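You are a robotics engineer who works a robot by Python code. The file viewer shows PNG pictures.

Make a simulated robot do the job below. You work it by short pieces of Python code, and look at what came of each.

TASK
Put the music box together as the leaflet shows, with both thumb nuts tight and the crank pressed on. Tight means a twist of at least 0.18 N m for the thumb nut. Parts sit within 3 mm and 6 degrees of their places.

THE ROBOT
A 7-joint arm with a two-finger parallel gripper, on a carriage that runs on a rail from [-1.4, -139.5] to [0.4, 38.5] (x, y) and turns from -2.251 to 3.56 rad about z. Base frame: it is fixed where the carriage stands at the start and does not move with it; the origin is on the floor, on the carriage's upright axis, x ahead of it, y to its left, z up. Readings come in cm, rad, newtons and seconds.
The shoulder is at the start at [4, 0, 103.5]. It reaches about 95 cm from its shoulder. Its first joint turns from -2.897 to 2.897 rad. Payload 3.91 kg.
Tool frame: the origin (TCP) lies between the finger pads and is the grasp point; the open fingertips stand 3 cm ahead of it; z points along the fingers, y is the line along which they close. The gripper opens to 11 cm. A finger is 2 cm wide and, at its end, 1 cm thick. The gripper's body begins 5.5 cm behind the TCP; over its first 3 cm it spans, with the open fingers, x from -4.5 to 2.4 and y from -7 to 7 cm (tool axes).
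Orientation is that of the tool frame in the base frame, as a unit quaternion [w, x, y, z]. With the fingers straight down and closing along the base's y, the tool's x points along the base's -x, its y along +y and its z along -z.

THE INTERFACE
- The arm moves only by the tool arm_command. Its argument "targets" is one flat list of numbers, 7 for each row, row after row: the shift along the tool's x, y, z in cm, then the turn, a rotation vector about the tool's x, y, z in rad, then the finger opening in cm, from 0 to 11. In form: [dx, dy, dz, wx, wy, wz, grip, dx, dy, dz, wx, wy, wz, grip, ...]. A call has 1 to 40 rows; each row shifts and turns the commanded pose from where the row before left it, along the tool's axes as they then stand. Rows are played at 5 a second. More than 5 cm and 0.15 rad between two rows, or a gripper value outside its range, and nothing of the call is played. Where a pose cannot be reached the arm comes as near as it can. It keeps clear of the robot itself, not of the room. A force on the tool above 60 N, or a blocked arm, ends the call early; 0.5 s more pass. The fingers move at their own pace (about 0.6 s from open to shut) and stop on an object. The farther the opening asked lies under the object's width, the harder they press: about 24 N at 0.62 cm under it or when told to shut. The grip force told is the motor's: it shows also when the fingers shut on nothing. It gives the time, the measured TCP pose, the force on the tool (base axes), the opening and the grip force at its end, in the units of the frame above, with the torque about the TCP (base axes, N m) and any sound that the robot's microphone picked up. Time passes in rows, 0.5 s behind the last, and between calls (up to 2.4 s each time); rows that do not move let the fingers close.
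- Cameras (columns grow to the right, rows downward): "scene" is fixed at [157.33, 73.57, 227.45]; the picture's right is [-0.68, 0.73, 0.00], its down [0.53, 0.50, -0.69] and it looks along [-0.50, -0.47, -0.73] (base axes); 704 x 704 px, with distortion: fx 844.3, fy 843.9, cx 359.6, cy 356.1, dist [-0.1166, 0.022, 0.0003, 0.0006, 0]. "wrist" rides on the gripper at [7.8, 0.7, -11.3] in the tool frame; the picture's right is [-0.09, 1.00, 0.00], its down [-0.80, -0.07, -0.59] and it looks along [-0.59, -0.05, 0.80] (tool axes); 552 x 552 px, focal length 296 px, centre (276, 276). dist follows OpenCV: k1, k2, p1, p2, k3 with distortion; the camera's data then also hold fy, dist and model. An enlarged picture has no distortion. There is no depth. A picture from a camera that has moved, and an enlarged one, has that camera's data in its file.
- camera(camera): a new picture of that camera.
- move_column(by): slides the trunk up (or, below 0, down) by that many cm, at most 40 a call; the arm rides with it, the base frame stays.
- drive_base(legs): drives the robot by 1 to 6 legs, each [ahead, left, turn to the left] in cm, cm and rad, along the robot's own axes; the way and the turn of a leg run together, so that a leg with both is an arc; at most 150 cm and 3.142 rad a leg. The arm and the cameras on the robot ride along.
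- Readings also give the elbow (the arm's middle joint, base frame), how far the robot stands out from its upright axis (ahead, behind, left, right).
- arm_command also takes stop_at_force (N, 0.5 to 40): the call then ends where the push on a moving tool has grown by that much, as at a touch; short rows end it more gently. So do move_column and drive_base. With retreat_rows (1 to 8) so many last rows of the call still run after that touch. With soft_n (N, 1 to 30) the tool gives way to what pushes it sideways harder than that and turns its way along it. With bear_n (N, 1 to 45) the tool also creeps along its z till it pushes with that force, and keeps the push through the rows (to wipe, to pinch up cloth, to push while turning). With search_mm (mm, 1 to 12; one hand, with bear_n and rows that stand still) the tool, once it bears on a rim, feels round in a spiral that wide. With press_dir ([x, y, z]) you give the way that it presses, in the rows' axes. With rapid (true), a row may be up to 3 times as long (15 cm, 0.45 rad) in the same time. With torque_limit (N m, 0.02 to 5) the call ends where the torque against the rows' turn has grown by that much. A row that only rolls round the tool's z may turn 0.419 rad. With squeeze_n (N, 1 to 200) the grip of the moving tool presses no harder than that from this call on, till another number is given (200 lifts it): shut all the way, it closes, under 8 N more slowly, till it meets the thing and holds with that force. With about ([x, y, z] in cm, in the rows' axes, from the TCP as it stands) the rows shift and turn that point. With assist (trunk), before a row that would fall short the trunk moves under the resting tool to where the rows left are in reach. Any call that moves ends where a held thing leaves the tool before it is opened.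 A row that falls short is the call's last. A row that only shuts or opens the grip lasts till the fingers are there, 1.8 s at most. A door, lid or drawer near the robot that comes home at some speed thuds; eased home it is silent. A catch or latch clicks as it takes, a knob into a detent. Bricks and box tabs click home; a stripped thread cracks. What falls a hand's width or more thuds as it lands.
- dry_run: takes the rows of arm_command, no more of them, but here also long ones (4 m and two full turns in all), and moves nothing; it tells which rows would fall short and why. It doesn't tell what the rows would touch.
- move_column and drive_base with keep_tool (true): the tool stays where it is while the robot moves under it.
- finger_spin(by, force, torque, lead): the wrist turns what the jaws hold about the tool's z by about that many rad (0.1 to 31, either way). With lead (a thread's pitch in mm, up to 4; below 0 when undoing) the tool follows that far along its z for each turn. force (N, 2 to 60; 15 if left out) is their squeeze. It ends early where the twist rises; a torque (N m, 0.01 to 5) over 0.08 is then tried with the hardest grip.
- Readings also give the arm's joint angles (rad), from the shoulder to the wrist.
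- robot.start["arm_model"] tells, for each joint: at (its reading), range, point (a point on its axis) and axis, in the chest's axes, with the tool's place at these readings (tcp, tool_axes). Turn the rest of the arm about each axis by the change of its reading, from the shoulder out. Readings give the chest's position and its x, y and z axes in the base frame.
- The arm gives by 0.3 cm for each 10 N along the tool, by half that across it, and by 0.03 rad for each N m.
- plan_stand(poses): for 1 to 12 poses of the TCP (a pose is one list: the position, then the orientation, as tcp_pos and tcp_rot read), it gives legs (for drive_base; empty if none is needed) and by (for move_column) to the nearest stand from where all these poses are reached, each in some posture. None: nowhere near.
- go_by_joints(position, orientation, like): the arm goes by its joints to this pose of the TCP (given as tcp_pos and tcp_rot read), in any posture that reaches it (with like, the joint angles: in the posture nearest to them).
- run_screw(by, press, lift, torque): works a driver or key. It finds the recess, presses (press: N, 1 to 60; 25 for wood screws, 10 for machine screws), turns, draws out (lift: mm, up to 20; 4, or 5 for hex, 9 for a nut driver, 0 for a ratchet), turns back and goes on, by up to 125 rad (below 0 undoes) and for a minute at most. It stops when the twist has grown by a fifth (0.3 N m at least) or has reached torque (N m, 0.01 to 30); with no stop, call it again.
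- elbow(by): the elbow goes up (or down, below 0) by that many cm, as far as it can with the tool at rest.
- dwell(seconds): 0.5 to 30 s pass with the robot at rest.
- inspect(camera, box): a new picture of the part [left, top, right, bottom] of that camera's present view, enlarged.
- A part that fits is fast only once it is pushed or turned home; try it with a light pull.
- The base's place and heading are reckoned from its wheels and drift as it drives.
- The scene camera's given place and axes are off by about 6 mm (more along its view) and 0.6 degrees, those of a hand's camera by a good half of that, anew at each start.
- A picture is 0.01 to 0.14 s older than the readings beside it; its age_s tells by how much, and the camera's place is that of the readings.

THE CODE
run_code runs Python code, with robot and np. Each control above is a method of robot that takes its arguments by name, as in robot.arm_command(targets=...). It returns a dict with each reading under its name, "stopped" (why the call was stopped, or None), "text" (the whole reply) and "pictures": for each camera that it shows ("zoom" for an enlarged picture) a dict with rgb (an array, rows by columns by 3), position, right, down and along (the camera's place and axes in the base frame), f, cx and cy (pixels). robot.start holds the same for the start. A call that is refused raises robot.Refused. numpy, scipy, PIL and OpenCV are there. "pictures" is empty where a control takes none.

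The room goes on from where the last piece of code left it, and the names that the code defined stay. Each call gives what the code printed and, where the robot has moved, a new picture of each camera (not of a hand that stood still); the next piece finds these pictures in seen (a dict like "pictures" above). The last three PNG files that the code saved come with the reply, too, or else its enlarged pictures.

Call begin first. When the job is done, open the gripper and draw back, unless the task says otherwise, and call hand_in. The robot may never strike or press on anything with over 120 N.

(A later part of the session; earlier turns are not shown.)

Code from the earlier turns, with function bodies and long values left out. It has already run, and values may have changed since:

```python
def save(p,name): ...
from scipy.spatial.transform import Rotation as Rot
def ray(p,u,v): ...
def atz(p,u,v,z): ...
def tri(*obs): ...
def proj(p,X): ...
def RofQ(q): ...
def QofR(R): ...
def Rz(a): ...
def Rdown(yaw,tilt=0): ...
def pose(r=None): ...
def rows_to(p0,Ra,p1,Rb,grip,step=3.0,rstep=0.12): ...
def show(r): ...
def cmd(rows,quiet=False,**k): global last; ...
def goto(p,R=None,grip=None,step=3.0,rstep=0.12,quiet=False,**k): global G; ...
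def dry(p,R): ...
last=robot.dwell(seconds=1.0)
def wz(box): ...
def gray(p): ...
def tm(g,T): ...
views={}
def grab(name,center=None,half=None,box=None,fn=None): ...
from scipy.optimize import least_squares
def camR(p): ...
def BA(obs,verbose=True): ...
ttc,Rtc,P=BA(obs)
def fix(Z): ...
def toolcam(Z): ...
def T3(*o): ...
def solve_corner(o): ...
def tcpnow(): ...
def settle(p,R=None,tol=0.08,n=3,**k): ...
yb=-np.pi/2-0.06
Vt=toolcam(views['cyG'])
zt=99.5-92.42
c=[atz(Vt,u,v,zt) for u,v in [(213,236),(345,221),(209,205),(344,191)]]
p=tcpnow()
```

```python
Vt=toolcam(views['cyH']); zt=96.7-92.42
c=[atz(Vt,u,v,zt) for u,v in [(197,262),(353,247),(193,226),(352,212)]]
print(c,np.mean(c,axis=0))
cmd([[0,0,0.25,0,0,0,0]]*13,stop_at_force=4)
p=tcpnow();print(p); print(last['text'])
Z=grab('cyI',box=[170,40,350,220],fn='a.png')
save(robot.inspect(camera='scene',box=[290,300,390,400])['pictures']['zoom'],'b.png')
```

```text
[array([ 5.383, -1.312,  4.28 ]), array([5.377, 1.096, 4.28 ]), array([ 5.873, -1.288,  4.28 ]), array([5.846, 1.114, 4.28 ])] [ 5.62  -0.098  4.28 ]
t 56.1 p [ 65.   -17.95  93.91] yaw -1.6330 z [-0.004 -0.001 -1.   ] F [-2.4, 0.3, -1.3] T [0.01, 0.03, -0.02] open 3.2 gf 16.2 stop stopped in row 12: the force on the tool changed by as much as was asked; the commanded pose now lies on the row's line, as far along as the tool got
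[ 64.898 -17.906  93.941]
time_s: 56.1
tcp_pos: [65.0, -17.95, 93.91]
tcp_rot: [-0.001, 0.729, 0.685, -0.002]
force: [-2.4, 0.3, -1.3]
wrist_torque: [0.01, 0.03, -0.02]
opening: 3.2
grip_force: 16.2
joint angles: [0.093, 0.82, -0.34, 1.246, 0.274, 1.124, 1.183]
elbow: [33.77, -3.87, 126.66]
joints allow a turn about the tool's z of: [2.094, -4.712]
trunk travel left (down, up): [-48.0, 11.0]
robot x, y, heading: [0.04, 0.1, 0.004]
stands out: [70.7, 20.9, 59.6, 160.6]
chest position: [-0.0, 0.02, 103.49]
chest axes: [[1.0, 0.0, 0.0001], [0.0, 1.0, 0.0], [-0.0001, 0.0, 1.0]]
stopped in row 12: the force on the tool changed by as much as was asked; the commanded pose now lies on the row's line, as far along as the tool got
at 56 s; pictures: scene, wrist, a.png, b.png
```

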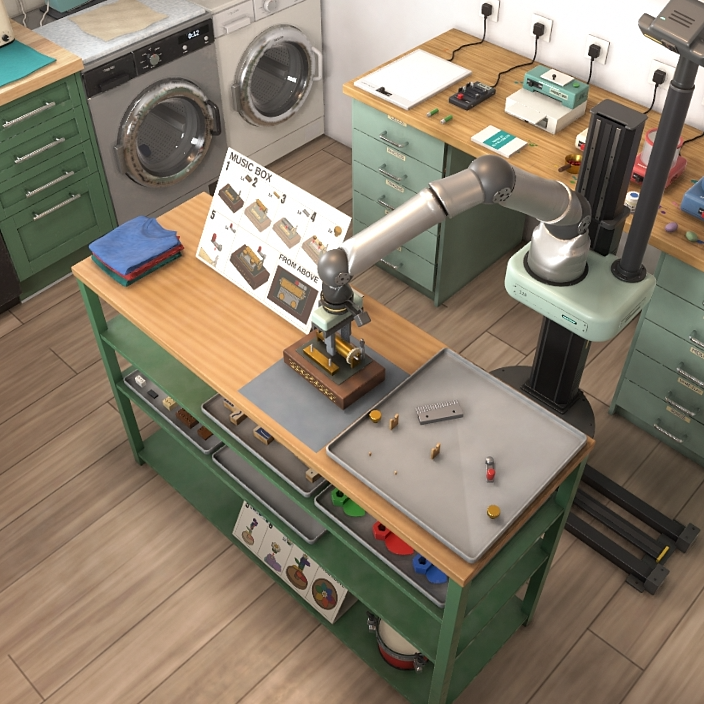

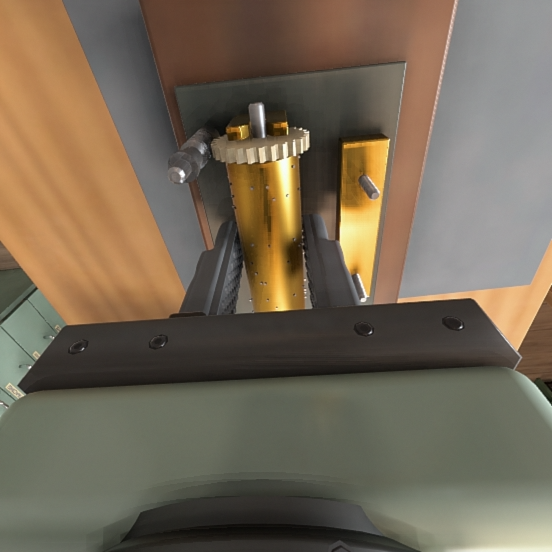

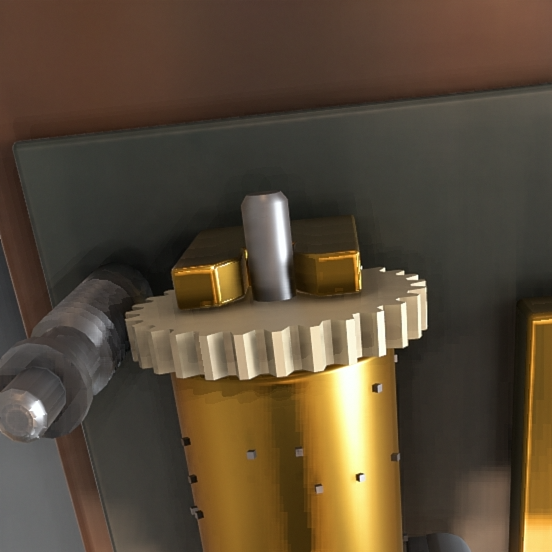

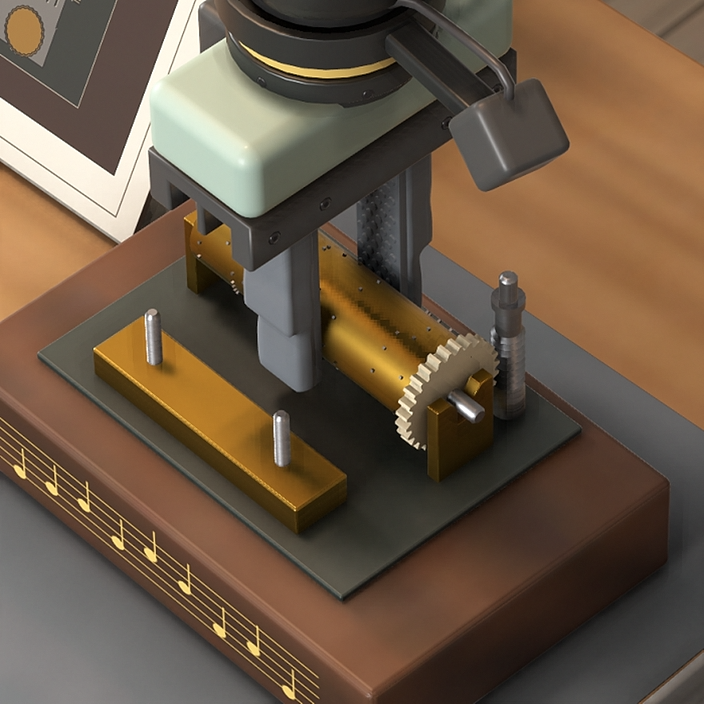

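```python
cmd([[0,-0.05,0.05,0,0,0,0]]+[[0,0,0.06,0,0,0,0]]*4,stop_at_force=4)
print(tcpnow())
G=4.4
cmd([[0,0,0,0,0,0,G]]*2)
Z=grab('cyJ',box=[170,40,350,220],fn='a.png')
cmd([[0,0,-1,0,0,0,G]]*4+[[0,0,-2.5,0,0,0,G]]*2,stop_at_force=6)
G=10; cmd([[0,0,0,0,0,0,G]]*2)
Z=grab('cyK',[65,-18,92],125,fn='b.png')
save(robot.inspect(camera='scene',box=[290,300,390,400])['pictures']['zoom'],'c.png')
```

```text
t 57.4 p [ 64.83 -18.04  93.83] yaw -1.6330 z [-0.003  0.    -1.   ] F [0.5, -0.4, -1.1] T [-0.02, -0.01, 0.02] open 3.2 gf 15.9 stop None
[ 64.876 -18.003  93.79 ]
t 58.1 p [ 65.   -18.04  93.77] yaw -1.6330 z [-0.003  0.    -1.   ] F [0.3, -0.4, -0.3] T [0.03, 0.01, 0.02] open 4.35 gf 0.0 stop None
t 62.2 p [ 64.96 -17.79 102.96] yaw -1.6330 z [ 0.  0. -1.] F [0.9, 0.3, 0.5] T [0.03, -0.02, 0.01] open 4.35 gf 0.0 stop None
t 63.2 p [ 64.96 -17.83 102.95] yaw -1.6330 z [ 0.  0. -1.] F [-0.3, -0.5, 0.2] T [0.02, -0.01, 0.0] open 10.05 gf 0.0 stop None
at 63 s; pictures: scene, wrist, a.png, b.png, c.png
```

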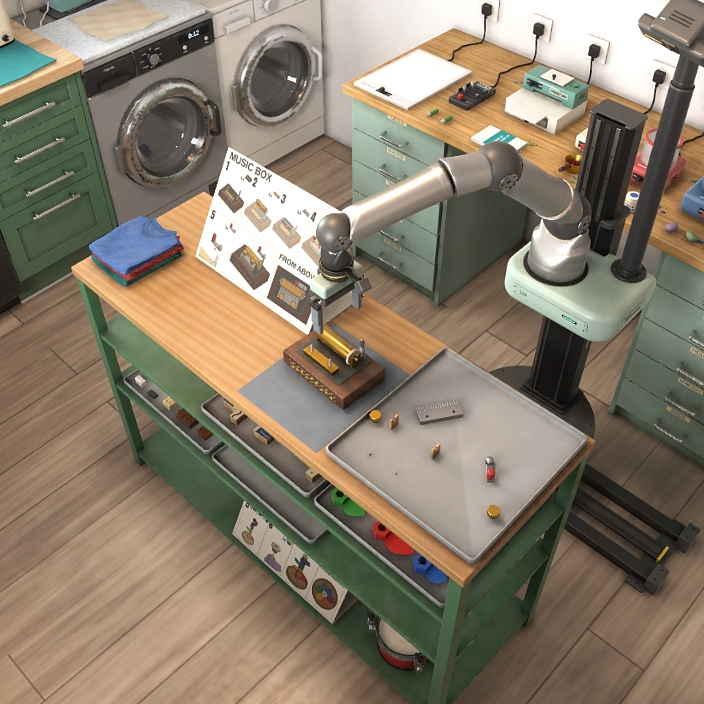

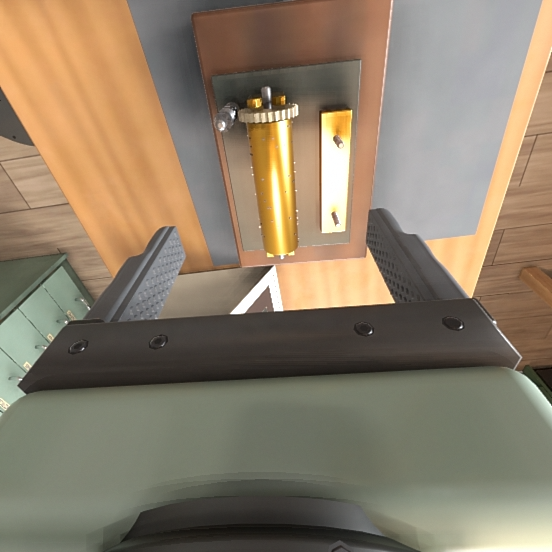

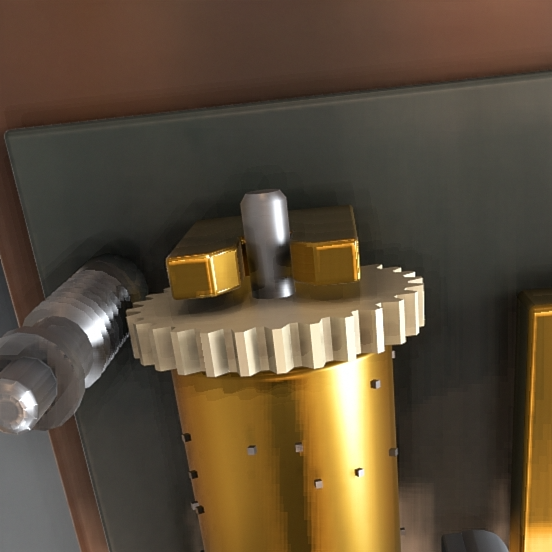

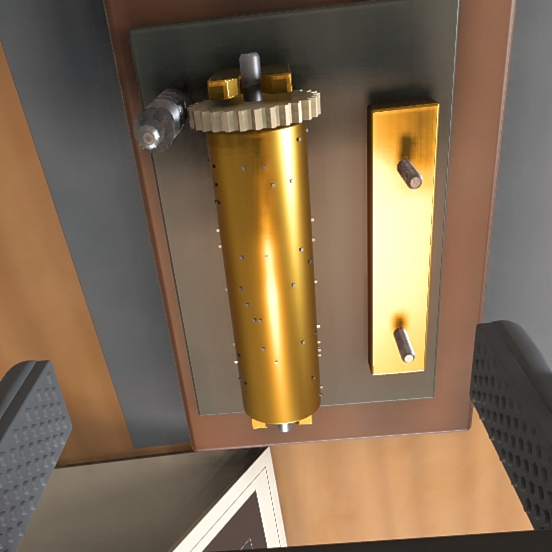

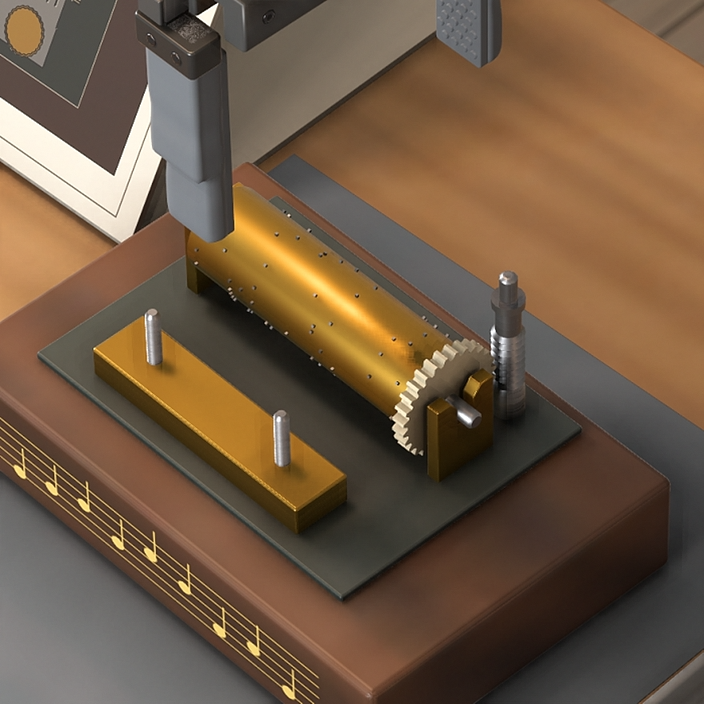

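```python
G=11
goto([62,7,102],Rdown(-2.14),step=2.5)
goto([61,8,96],Rdown(-2.14),step=2.5)
Z=grab('coA',[60.7,8,86],110,fn='a.png')
```

```text
t 65.9 p [ 62.     6.95 101.93] yaw -2.1373 z [-0.001 -0.003 -1.   ] F [-0.5, -0.4, 1.1] T [0.04, 0.01, 0.02] open 10.99 gf 0.1 stop None
t 66.9 p [61.12  7.92 96.06] yaw -2.1338 z [ 0.001 -0.002 -1.   ] F [0.4, 1.0, -0.3] T [0.0, -0.03, 0.0] open 10.99 gf 0.1 stop None
at 67 s; pictures: scene, wrist, a.png
```

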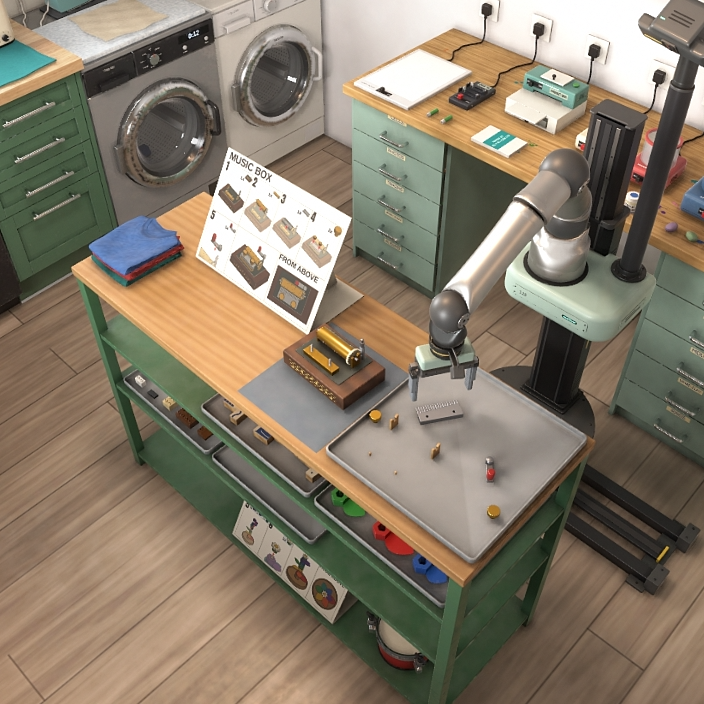

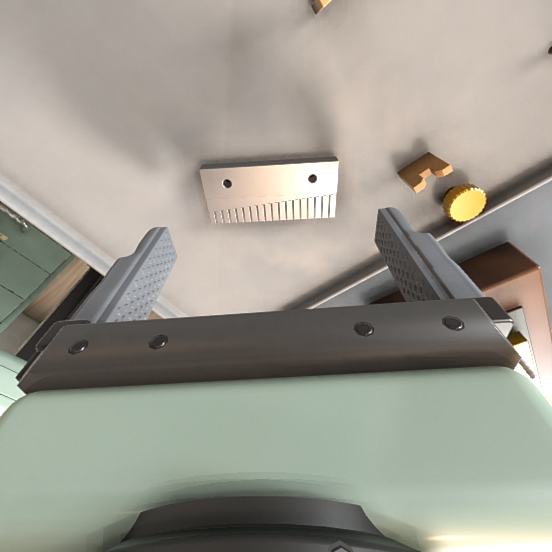

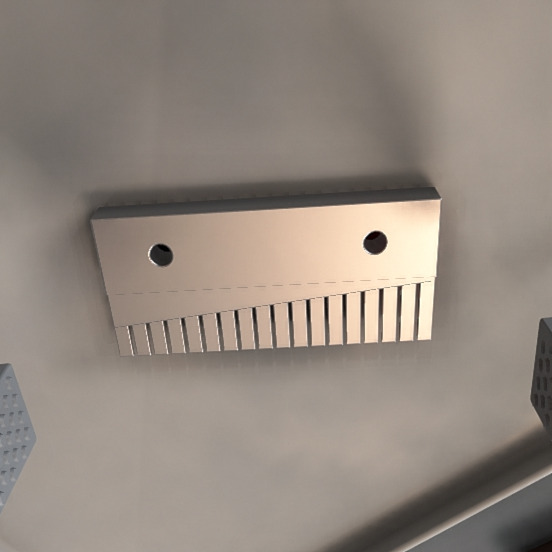

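```python
h1,e=T3(('cyA',110,274),('cyB',261,131),('coA',375,242),('cyC',107,428),('cyF',105,306));print('hole1',h1,e)
print('tooth corner',T3(('cyA',125,378),('cyB',159,133),('coA',431,339)))
V=fix(views['coA']); zc=h1[2]
pts=dict(h1=(375,242),h2=(161,255),c1=(441,199),c2=(90,220),t1=(431,339),t2=(120,356),m1=(436,276),m2=(107,295))
Q={k:atz(V,*uv,zc) for k,uv in pts.items()}
for k in Q: print(k,Q[k])
print(np.linalg.norm(Q['h1']-Q['h2']),np.linalg.norm(Q['c1']-Q['c2']),np.linalg.norm(Q['t1']-Q['c1']))
for z in (85.0,85.1,85.2,85.3,85.4,85.5): print(z,atz(V,435,187,z),atz(V,93,208,z))
for a,b in (('h1','h2'),('c1','c2'),('t1','t2')):
    d=Q[a]-Q[b]; print(np.arctan2(-d[0],d[1]))
print('hole dia',np.linalg.norm(atz(V,363,243,zc)-atz(V,387,241,zc)))
```

```text
hole1 [63.741  7.06  86.285] [0.088, 0.059, 0.083, 0.063, 0.077]
tooth corner (array([63.492,  3.52 , 86.22 ]), [0.083, 0.039, 0.071])
h1 [63.812  7.014 86.285]
h2 [58.774 10.392 86.285]
c1 [65.879  6.906 86.285]
c2 [57.882 12.3   86.285]
t1 [63.55   3.499 86.285]
t2 [55.609  8.84  86.285]
m1 [64.676  5.12  86.285]
m2 [56.703 10.481 86.285]
6.065194807577191 9.646216745435586 4.127517049620785
85.0 [65.91   6.863 85.   ] [57.709 12.383 85.   ]
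85.1 [65.91   6.895 85.1  ] [57.746 12.39  85.1  ]
85.2 [65.91   6.927 85.2  ] [57.783 12.398 85.2  ]
85.3 [65.91   6.959 85.3  ] [57.82  12.405 85.3  ]
85.4 [65.91   6.992 85.4  ] [57.856 12.412 85.4  ]
85.5 [65.91   7.024 85.5  ] [57.893 12.419 85.5  ]
-2.161510548121873
-2.1642128519123536
-2.1629599013243226
hole dia 0.6732756186592619
at 67 s; pictures: none, as the robot has not moved
```

```python
yc=-2.163; Rc_=Rdown(yc)
hc=(Q['h1']+Q['h2'])/2; tgt=hc-0.1*Rc_[:,0]; tgt[2]=90.5
goto(tgt,Rc_,step=2)
settle(tgt,Rc_,tol=0.1,n=2)
Z=grab('coB',box=[140,120,400,380],fn='a.png')
```

```text
t 68.0 p [61.29  8.73 90.22] yaw -2.1651 z [ 0.005  0.003 -1.   ] F [-0.6, 0.9, -0.6] T [0.0, 0.0, -0.03] open 10.99 gf 0.0 stop None
t 68.9 p [61.18  8.53 90.54] yaw -2.1678 z [-0.001 -0.003 -1.   ] F [-0.5, -0.5, 0.2] T [-0.01, -0.01, -0.01] open 10.99 gf 0.1 stop None
tcp [61.185  8.603 90.484]
at 69 s; pictures: scene, wrist, a.png
```

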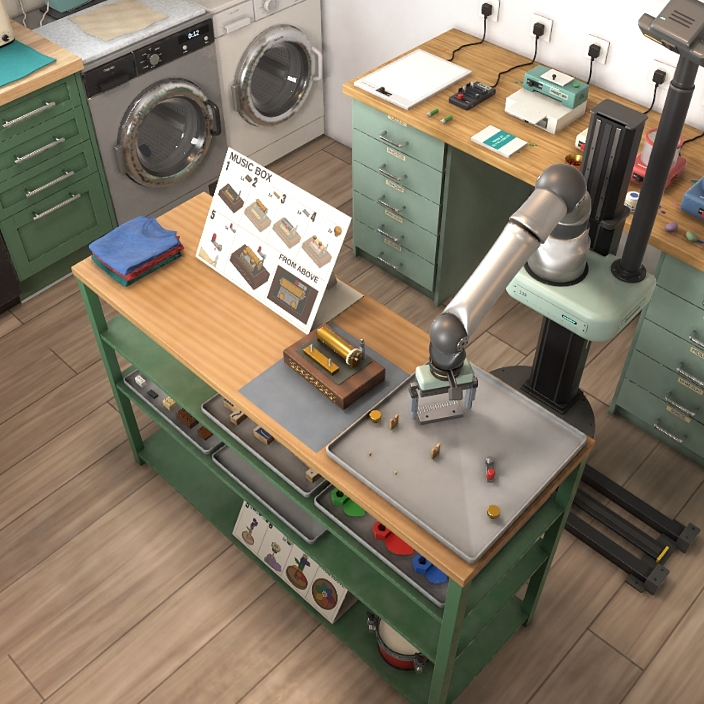

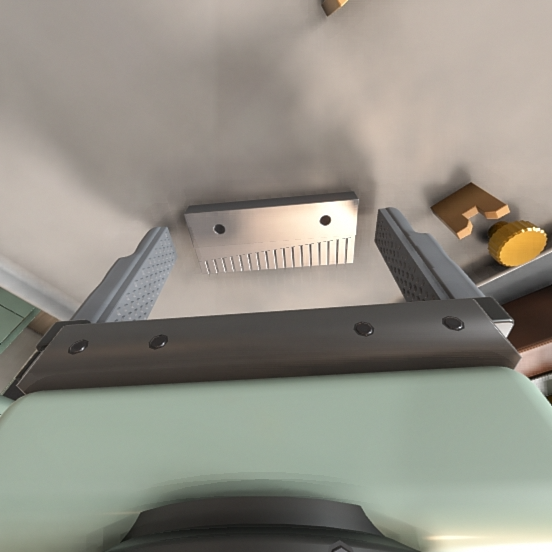

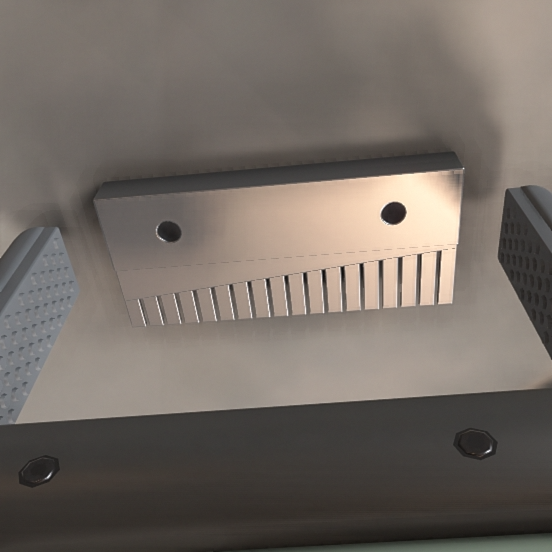

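```python
Vt=toolcam(views['coB'])
for z in (4.1,4.2,4.3): 
    a,b=atz(Vt,394,213,z),atz(Vt,169,232,z); print(z,a,b,np.linalg.norm(a-b),atz(Vt,464,169,z),atz(Vt,94,199,z))
cmd([[0,0,0.4,0,0,0,11]]*3+[[0,0,0.15,0,0,0,11]]*9,stop_at_force=3)
print(tcpnow())
```

```text
4.1 [0.185 3.013 4.1  ] [ 0.156 -3.047  4.1  ] 6.059690537918394 [1.252 4.769 4.1  ] [ 1.274 -4.81   4.1  ]
4.2 [0.136 3.027 4.2  ] [ 0.106 -3.073  4.2  ] 6.099313619259373 [1.21  4.795 4.2  ] [ 1.232 -4.847  4.2  ]
4.3 [0.086 3.041 4.3  ] [ 0.057 -3.098  4.3  ] 6.138936700600352 [1.167 4.82  4.3  ] [ 1.19  -4.884  4.3  ]
t 71.7 p [61.    8.56 88.47] yaw -2.1678 z [-0.004 -0.002 -1.   ] F [-0.4, -0.8, 0.6] T [-0.01, 0.04, 0.03] open 10.99 gf 0.1 stop stopped in row 11: the force on the tool changed by as much as was asked; the commanded pose now lies on the row's line, as far along as the tool got
[60.959  8.577 88.518]
at 72 s; pictures: scene, wrist
```

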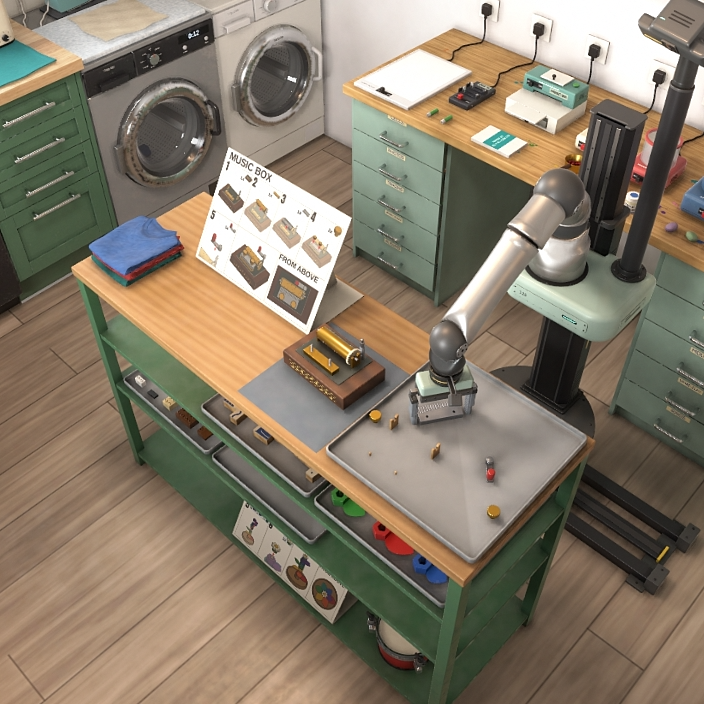

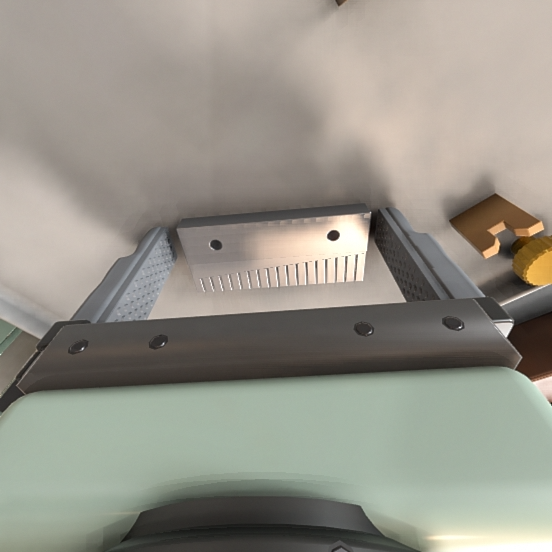

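```python
cmd([[0.15,0.08,-0.15,0,0,0,11]]); print(tcpnow())
G=0
cmd([[0,0,0,0,0,0,0]]*3,squeeze_n=20); pg=tcpnow(); print(pg)
Z=grab('coC',box=[150,130,400,380],fn='a.png')
cmd([[0,0,-0.5,0,0,0,0]]*4+[[0,0,-1.5,0,0,0,0]]*2)
Z=grab('coD',box=[150,130,400,380],fn='b.png')
```

```text
t 72.2 p [61.31  8.65 88.59] yaw -2.1678 z [-0.002 -0.005 -1.   ] F [0.6, 0.0, -1.3] T [0.03, -0.01, -0.01] open 10.99 gf 0.1 stop None
[61.27   8.678 88.679]
t 73.4 p [61.26  8.7  88.58] yaw -2.1589 z [ 0.    -0.004 -1.   ] F [-0.3, -0.2, -1.1] T [-0.01, -0.04, -0.05] open 9.58 gf 19.0 stop None
[61.192  8.716 88.632]
t 75.0 p [61.14  8.52 93.68] yaw -2.1589 z [ 0.    -0.004 -1.   ] F [0.8, -0.4, -3.1] T [0.0, -0.01, 0.02] open 9.58 gf 18.7 stop None
at 75 s; pictures: scene, wrist, a.png, b.png
```

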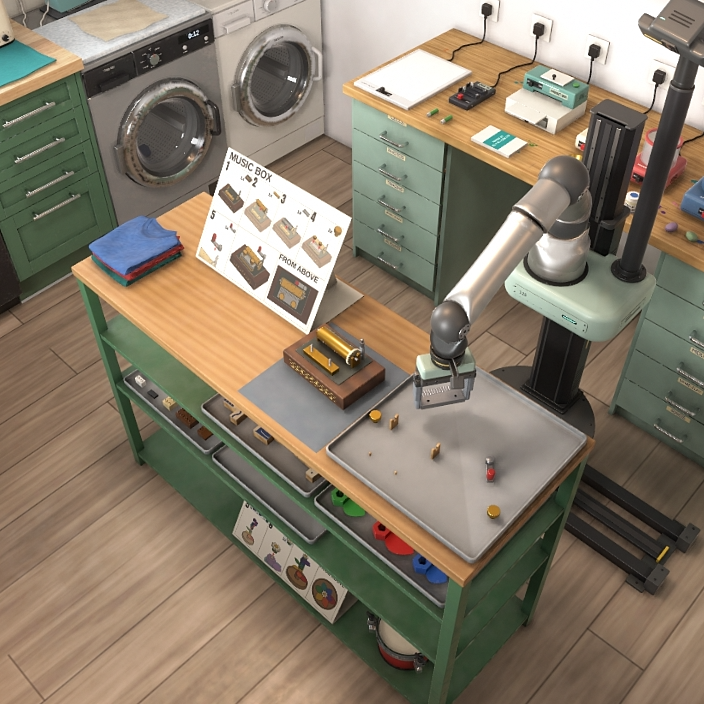

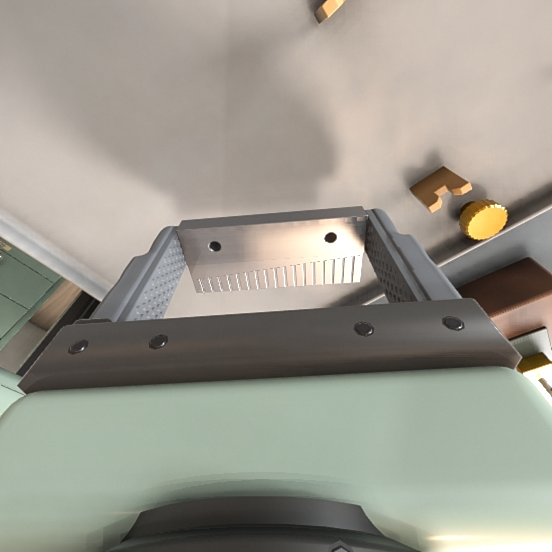

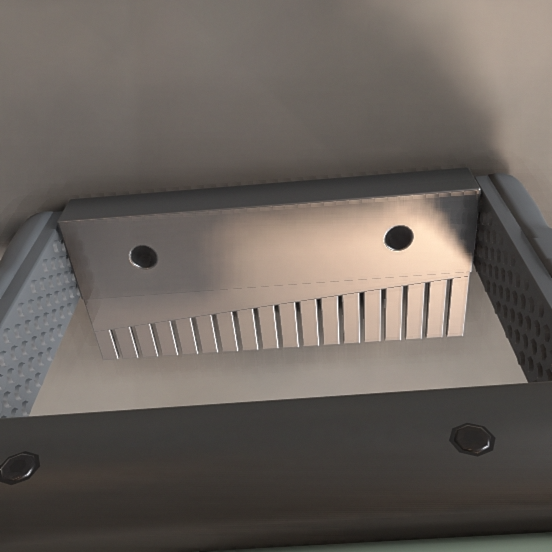

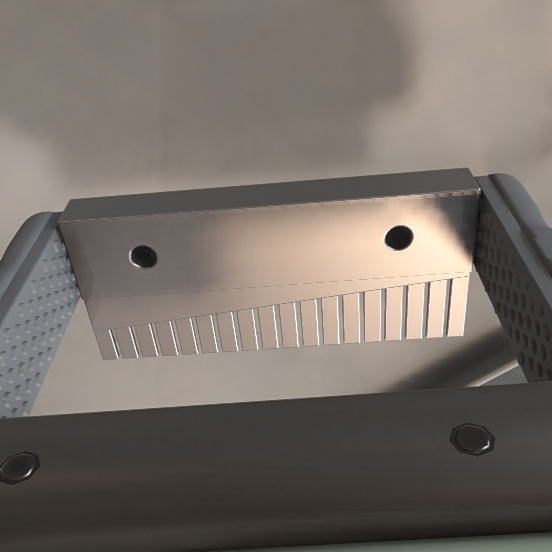

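```python
Vt=toolcam(views['coD'])
for z in (2.1,2.2,2.3): 
    a,b=atz(Vt,399,238,z),atz(Vt,144,257,z); print(z,a,b,np.linalg.norm(a-b),atz(Vt,479,190,z),atz(Vt,59,222,z),'teeth',atz(Vt,463,335,z),atz(Vt,103,360,z))
for z in (3.1,3.2,3.3): print(z,atz(Vt,468,167,z),atz(Vt,70,200,z))
goto([61.2,8.6,101.5],Rdown(yc),step=2)
yb=-np.pi-0.058
sm=(P['sL']+P['sR'])/2; print(sm)
goto([68,-5,101.5],Rdown(yb),step=2,rstep=0.1)
goto([sm[0],sm[1],101],Rdown(yb),step=2)
Z=grab('coE',box=[150,90,400,340],fn='a.png')
```

```text
2.1 [0.177 3.005 2.1  ] [ 0.193 -2.957  2.1  ] 5.96149273215537 [1.224 4.73  2.1  ] [ 1.266 -4.686  2.1  ] teeth [-2.795  4.694  2.1  ] [-2.804 -4.69   2.1  ]
2.2 [0.12  3.021 2.2  ] [ 0.136 -2.986  2.2  ] 6.006338459467907 [1.175 4.759 2.2  ] [ 1.217 -4.728  2.2  ] teeth [-2.874  4.723  2.2  ] [-2.884 -4.732  2.2  ]
2.3 [0.063 3.037 2.3  ] [ 0.079 -3.015  2.3  ] 6.051184186780443 [1.126 4.788 2.3  ] [ 1.169 -4.77   2.3  ] teeth [-2.953  4.751  2.3  ] [-2.963 -4.774  2.3  ]
3.1 [1.337 4.712 3.1  ] [ 1.329 -4.677  3.1  ]
3.2 [1.292 4.739 3.2  ] [ 1.284 -4.716  3.2  ]
3.3 [1.247 4.766 3.3  ] [ 1.24  -4.755  3.3  ]
t 76.2 p [ 61.6    8.62 101.45] yaw -2.1678 z [ 0.008  0.002 -1.   ] F [-0.1, -0.3, -1.5] T [-0.03, -0.02, 0.0] open 9.58 gf 18.8 stop None
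[ 69.633 -18.665  92.672]
t 78.8 p [ 67.67  -4.8  101.52] yaw 3.0836 z [-0.006  0.    -1.   ] F [0.3, -0.6, -2.2] T [0.0, 0.0, 0.0] open 9.58 gf 18.9 stop None
t 80.8 p [ 69.54 -18.87 100.72] yaw 3.0856 z [-0.004  0.002 -1.   ] F [-0.1, 0.4, -2.1] T [0.02, 0.01, -0.02] open 9.58 gf 19.4 stop None
at 81 s; pictures: scene, wrist, a.png
```

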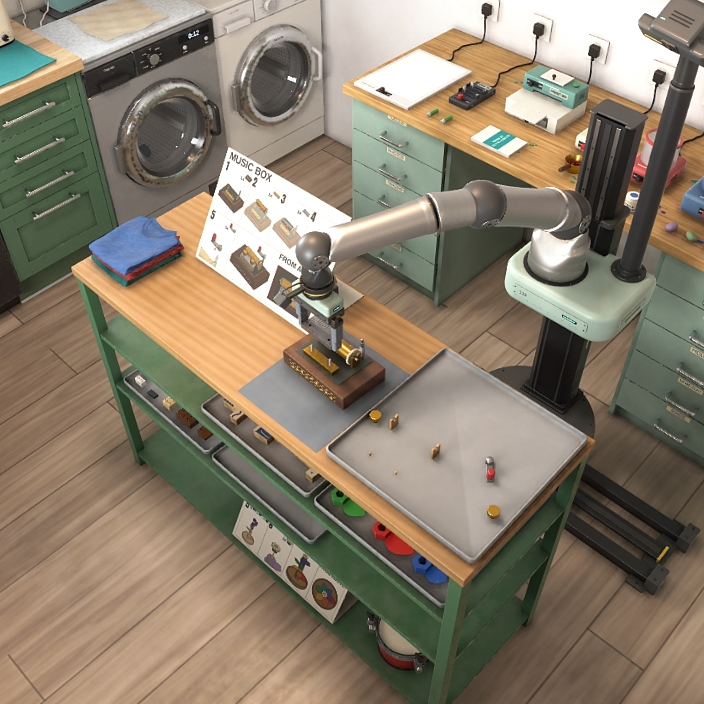

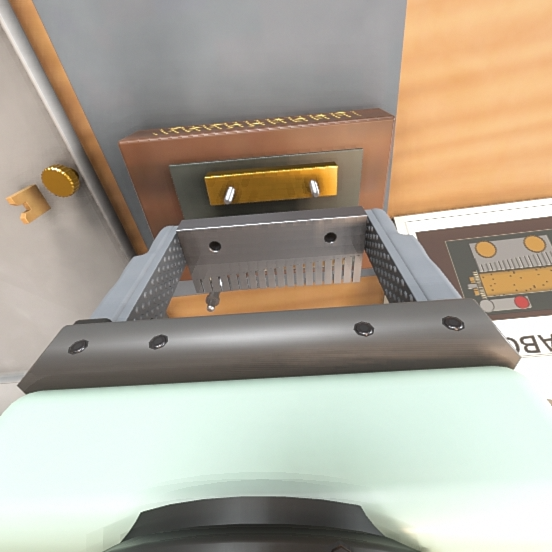

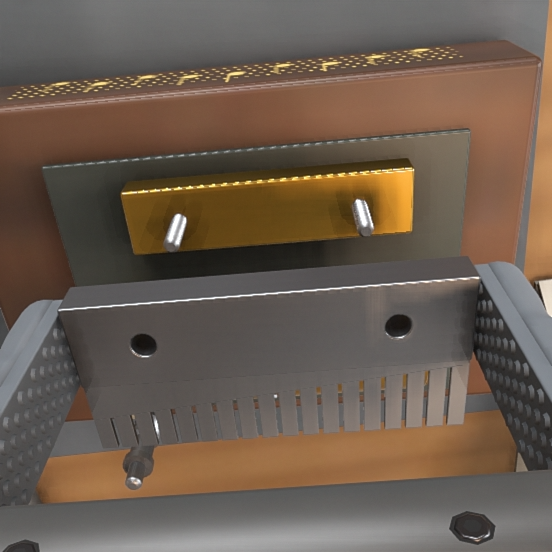

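```python
def locate(Z,o,PP=None,verbose=True):
    PP=PP or P
    R=Z['R']; t0=fix(Z)['tcpf']
    def res(x):
        Rr=R@Rot.from_rotvec(x[3:]).as_matrix(); C=x[:3]+Rr@ttc; Rc=Rr@Rtc; out=list(x[3:]/np.array([0.0015,0.0015,0.003]))+list((x[:3]-t0)/0.15)
        for n,(u,w) in o.items():
            c=Rc.T@(PP[n]-C); out+=[(Z['cx']+Z['f']*c[0]/c[2]-u)/1.0,(Z['cy']+Z['f']*c[1]/c[2]-w)/1.0]
        return np.array(out)
    s=least_squares(res,np.r_[t0,0,0,0])
    Rr=R@Rot.from_rotvec(s.x[3:]).as_matrix()
    if verbose: print('tcp',s.x[:3],'vs',t0,'drot',s.x[3:],'res',np.round(s.fun[6:],1))
    return s.x[:3],Rr
t,Rr=locate(views['coE'],dict(sR=(171,248),sL=(367,232),bFR=(121,194),bFL=(414,168),bBL=(412,231),bBR=(133,254),pFR=(43,167),pFL=(470,129),w=(133,484)))
hL=np.array([0.125,3.02,3.3]);hR=np.array([0.136,-2.99,3.3])
print('studs in tool',Rr.T@(P['sL']-t),Rr.T@(P['sR']-t))
Rb=Rdown(yb)
tg=sm-Rb@np.array([0.13,0.015,0]); tg[2]=98
e=tg-t; print(tg,e)
p0,Ra=pose(); rv=Rot.from_matrix(Ra.T@Rb).as_rotvec()
cmd([list(Ra.T@e/3)+list(rv/3)+[0]]*3)
Z=grab('coF',box=[170,130,380,340],fn='a.png')
```

```text
tcp [ 69.466 -18.791 100.646] vs [ 69.491 -18.829 100.78 ] drot [ 0.    -0.    -0.001] res [-0.5  0.5 -1.1 -0.7 -0.  -1.6 -0.4 -0.2 -0.4  0.2  1.7 -0.  -0.3  0.3  0.3  0.7  0.8  0.9]
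studs in tool [0.185 2.877 8.018] [ 0.2   -3.115  7.93 ]
[ 69.504 -18.642  98.   ] [ 0.038  0.148 -2.646]
t 81.8 p [ 69.85 -18.82  98.02] yaw 3.0856 z [ 0.002 -0.006 -1.   ] F [1.1, -0.5, -2.9] T [-0.04, 0.01, -0.01] open 9.58 gf 19.3 stop None
at 82 s; pictures: scene, wrist, a.png
```

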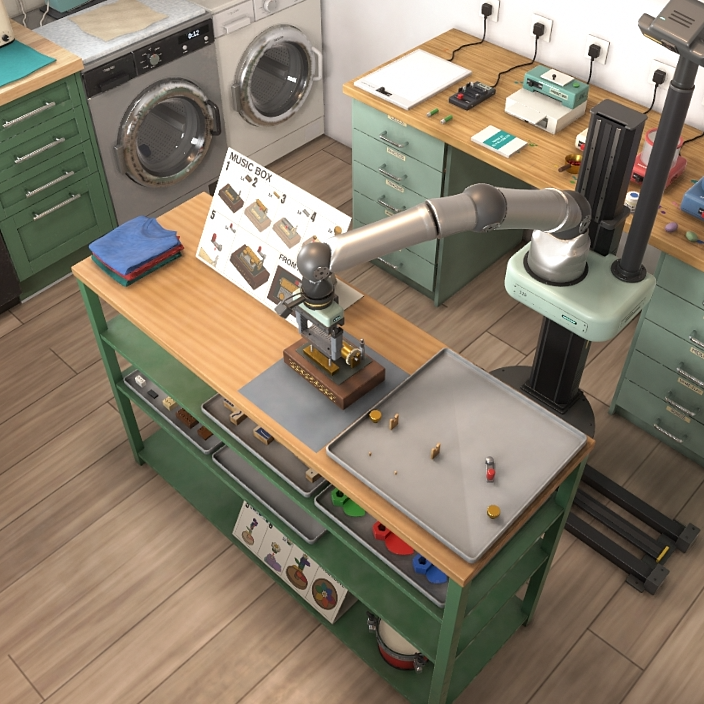

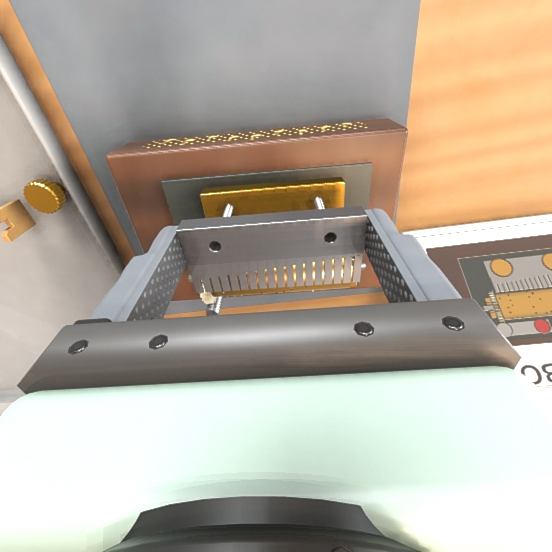

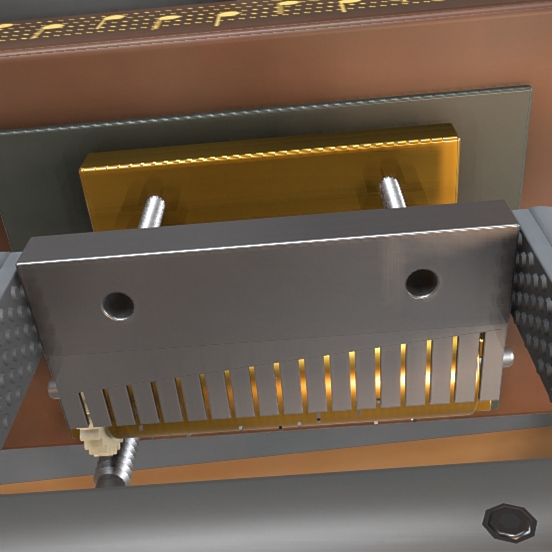

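```python
t,Rr=locate(views['coF'],dict(bFR=(79,171),bFL=(460,137),pFL=(531,86)))
def holes_err(t,Rr):
    a=P['sL']-(t+Rr@hL); b=P['sR']-(t+Rr@hR); print('errL',a,'errR',b); return (a+b)/2
e=holes_err(t,Rr); e[2]=96.5-t[2]
p0,Ra=pose()
cmd([list(Ra.T@e/3)+[0,0,0,0]]*3,stop_at_force=3)
Z=grab('coG',box=[150,120,400,370],fn='a.png')
```

```text
tcp [ 69.772 -18.646  98.175] vs [ 69.803 -18.715  98.153] drot [-0.    -0.     0.002] res [-0.  -0.5 -0.7  0.1  0.6  0.5]
errL [-0.265  0.032 -2.272] errR [-0.284  0.016 -2.136]
t 82.9 p [ 69.53 -18.69  96.58] yaw 3.0856 z [ 0.002 -0.006 -1.   ] F [0.6, 0.1, -1.7] T [0.01, 0.0, 0.0] open 9.58 gf 19.1 stop None
at 83 s; pictures: scene, wrist, a.png
```

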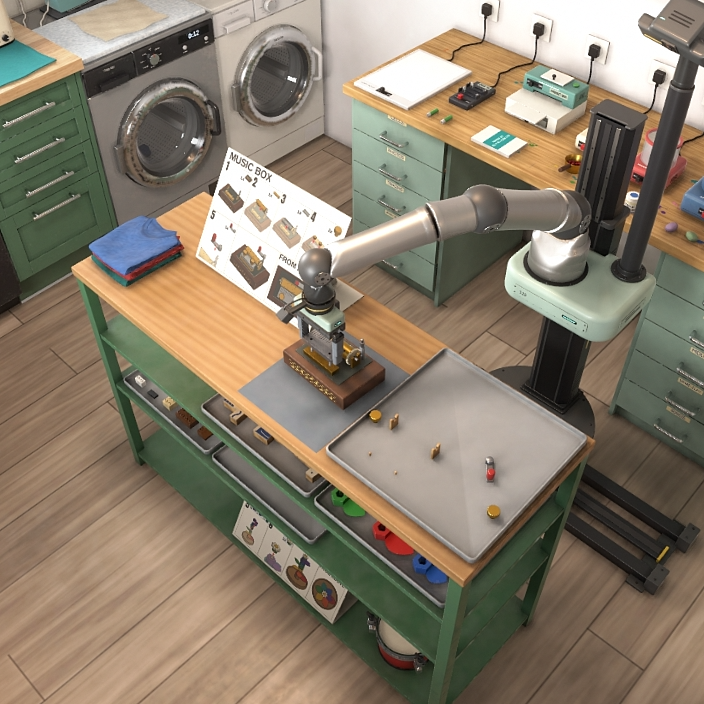

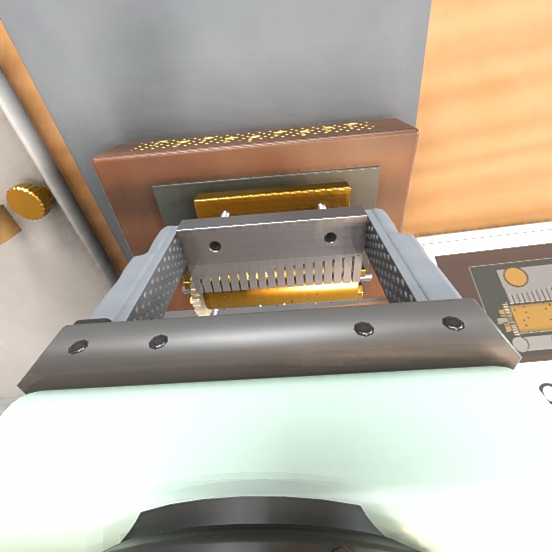

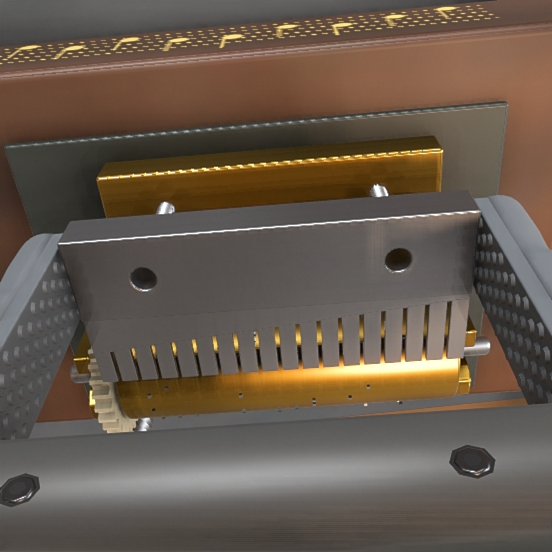

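```python
t,Rr=locate(views['coG'],dict(bFR=(96,180),bFL=(443,149),pFL=(508,102),pFR=(4,148)))
e=holes_err(t,Rr)
if np.linalg.norm(e[:2])<0.07:
    cmd([[0,0,0.2,0,0,0,0]]*7,stop_at_force=3); print(tcpnow())
    Z=grab('coH',box=[150,120,400,370],fn='a.png')
```

```text
tcp [ 69.522 -18.63   96.471] vs [ 69.603 -18.675  96.568] drot [-0.    -0.     0.002] res [-0.1 -1.  -0.3  0.1  0.2  0.6  0.2  0.3]
errL [-0.015  0.016 -0.568] errR [-0.033 -0.    -0.432]
t 84.5 p [ 69.64 -18.53  96.06] yaw 3.0856 z [-0.    -0.006 -1.   ] F [-1.0, -0.4, -2.3] T [-0.02, 0.02, 0.01] open 9.58 gf 19.0 stop stopped in row 5: the force on the tool changed by as much as was asked; the commanded pose now lies on the row's line, as far along as the tool got
[ 69.587 -18.475  96.086]
at 84 s; pictures: scene, wrist, a.png
```

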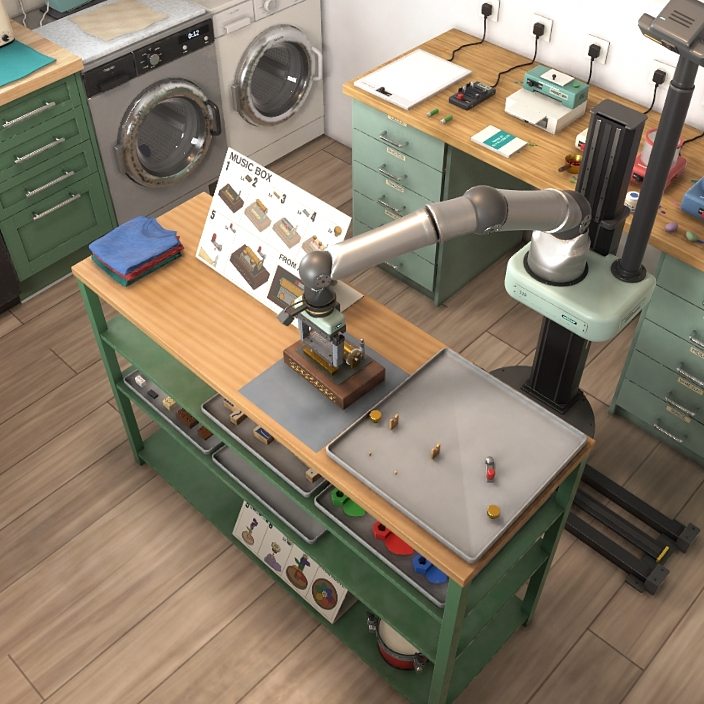

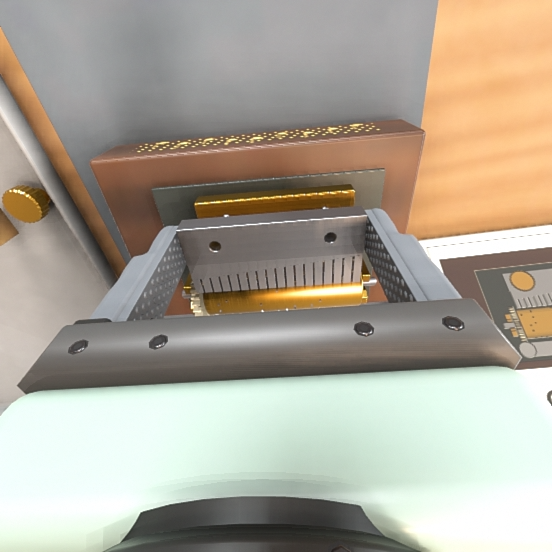

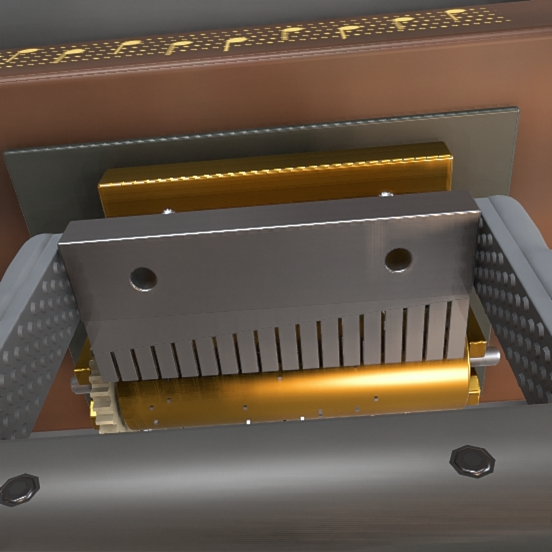

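```python
t,Rr=locate(views['coH'],dict(bFR=(98,186),bFL=(453,155),pFL=(519,107),pFR=(4,154)))
e=holes_err(t,Rr); e[2]=0.08
p0,Ra=pose()
cmd([list(Ra.T@e)+[0,0,0,0]])
Z=grab('coI',box=[150,120,400,370],fn='a.png')
```

```text
tcp [ 69.55  -18.469  95.997] vs [ 69.587 -18.475  96.086] drot [-0.    -0.     0.002] res [-0.1 -0.4 -0.4  0.1  0.3  0.4  0.2 -0.1]
errL [-0.037 -0.144 -0.094] errR [-0.054 -0.161  0.043]
t 84.9 p [ 69.56 -18.72  96.14] yaw 3.0856 z [ 0.002 -0.006 -1.   ] F [-0.2, -0.3, -3.1] T [0.0, -0.03, 0.01] open 9.58 gf 18.9 stop None
at 85 s; pictures: scene, wrist, a.png
```

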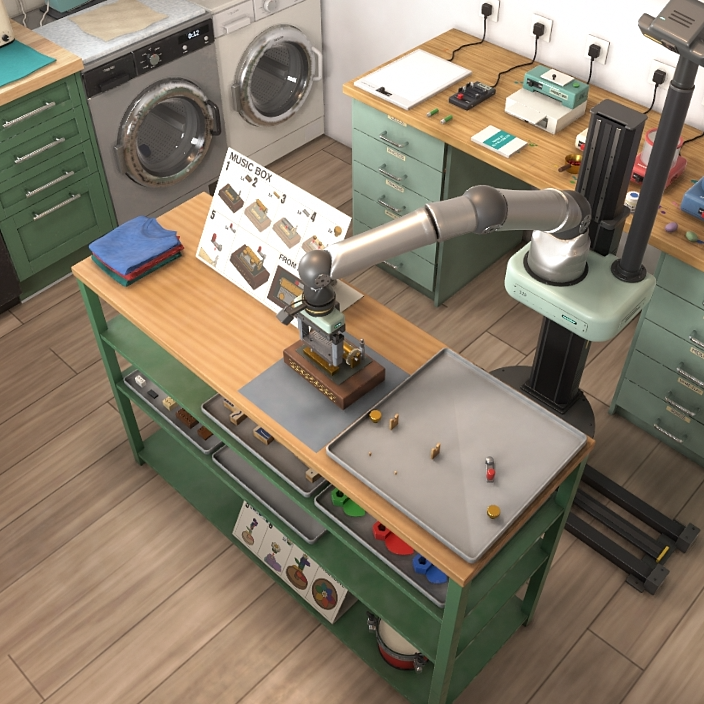

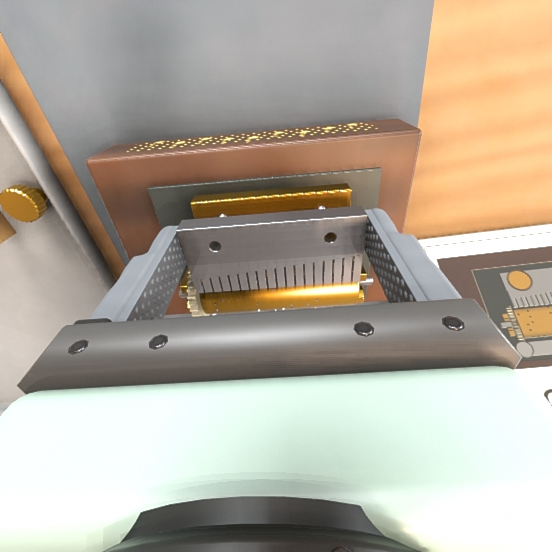

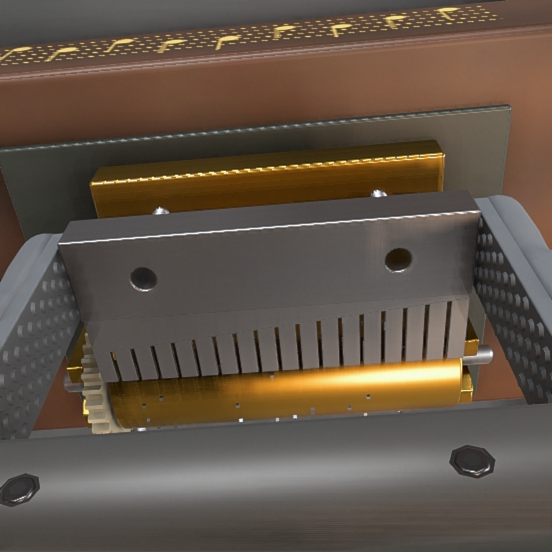

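```python
t,Rr=locate(views['coI'],dict(bFR=(89,184),bFL=(445,153),pFL=(511,105)))
e=holes_err(t,Rr)
cmd([[0,0,0.15,0,0,0,0]]*7,stop_at_force=3); print(tcpnow())
Z=grab('coJ',box=[150,120,400,370],fn='a.png')
```

```text
tcp [ 69.452 -18.684  96.002] vs [ 69.518 -18.73   96.148] drot [-0.    -0.     0.002] res [ 0.3 -0.5 -0.7  0.   0.3  0.4]
errL [ 0.054  0.071 -0.099] errR [0.038 0.054 0.037]
t 86.8 p [ 69.54 -18.74  95.17] yaw 3.0856 z [ 0.002 -0.006 -1.   ] F [0.1, 0.5, -2.3] T [0.02, 0.02, 0.01] open 9.58 gf 18.8 stop None
[ 69.553 -18.71   95.168]
at 87 s; pictures: scene, wrist, a.png
```

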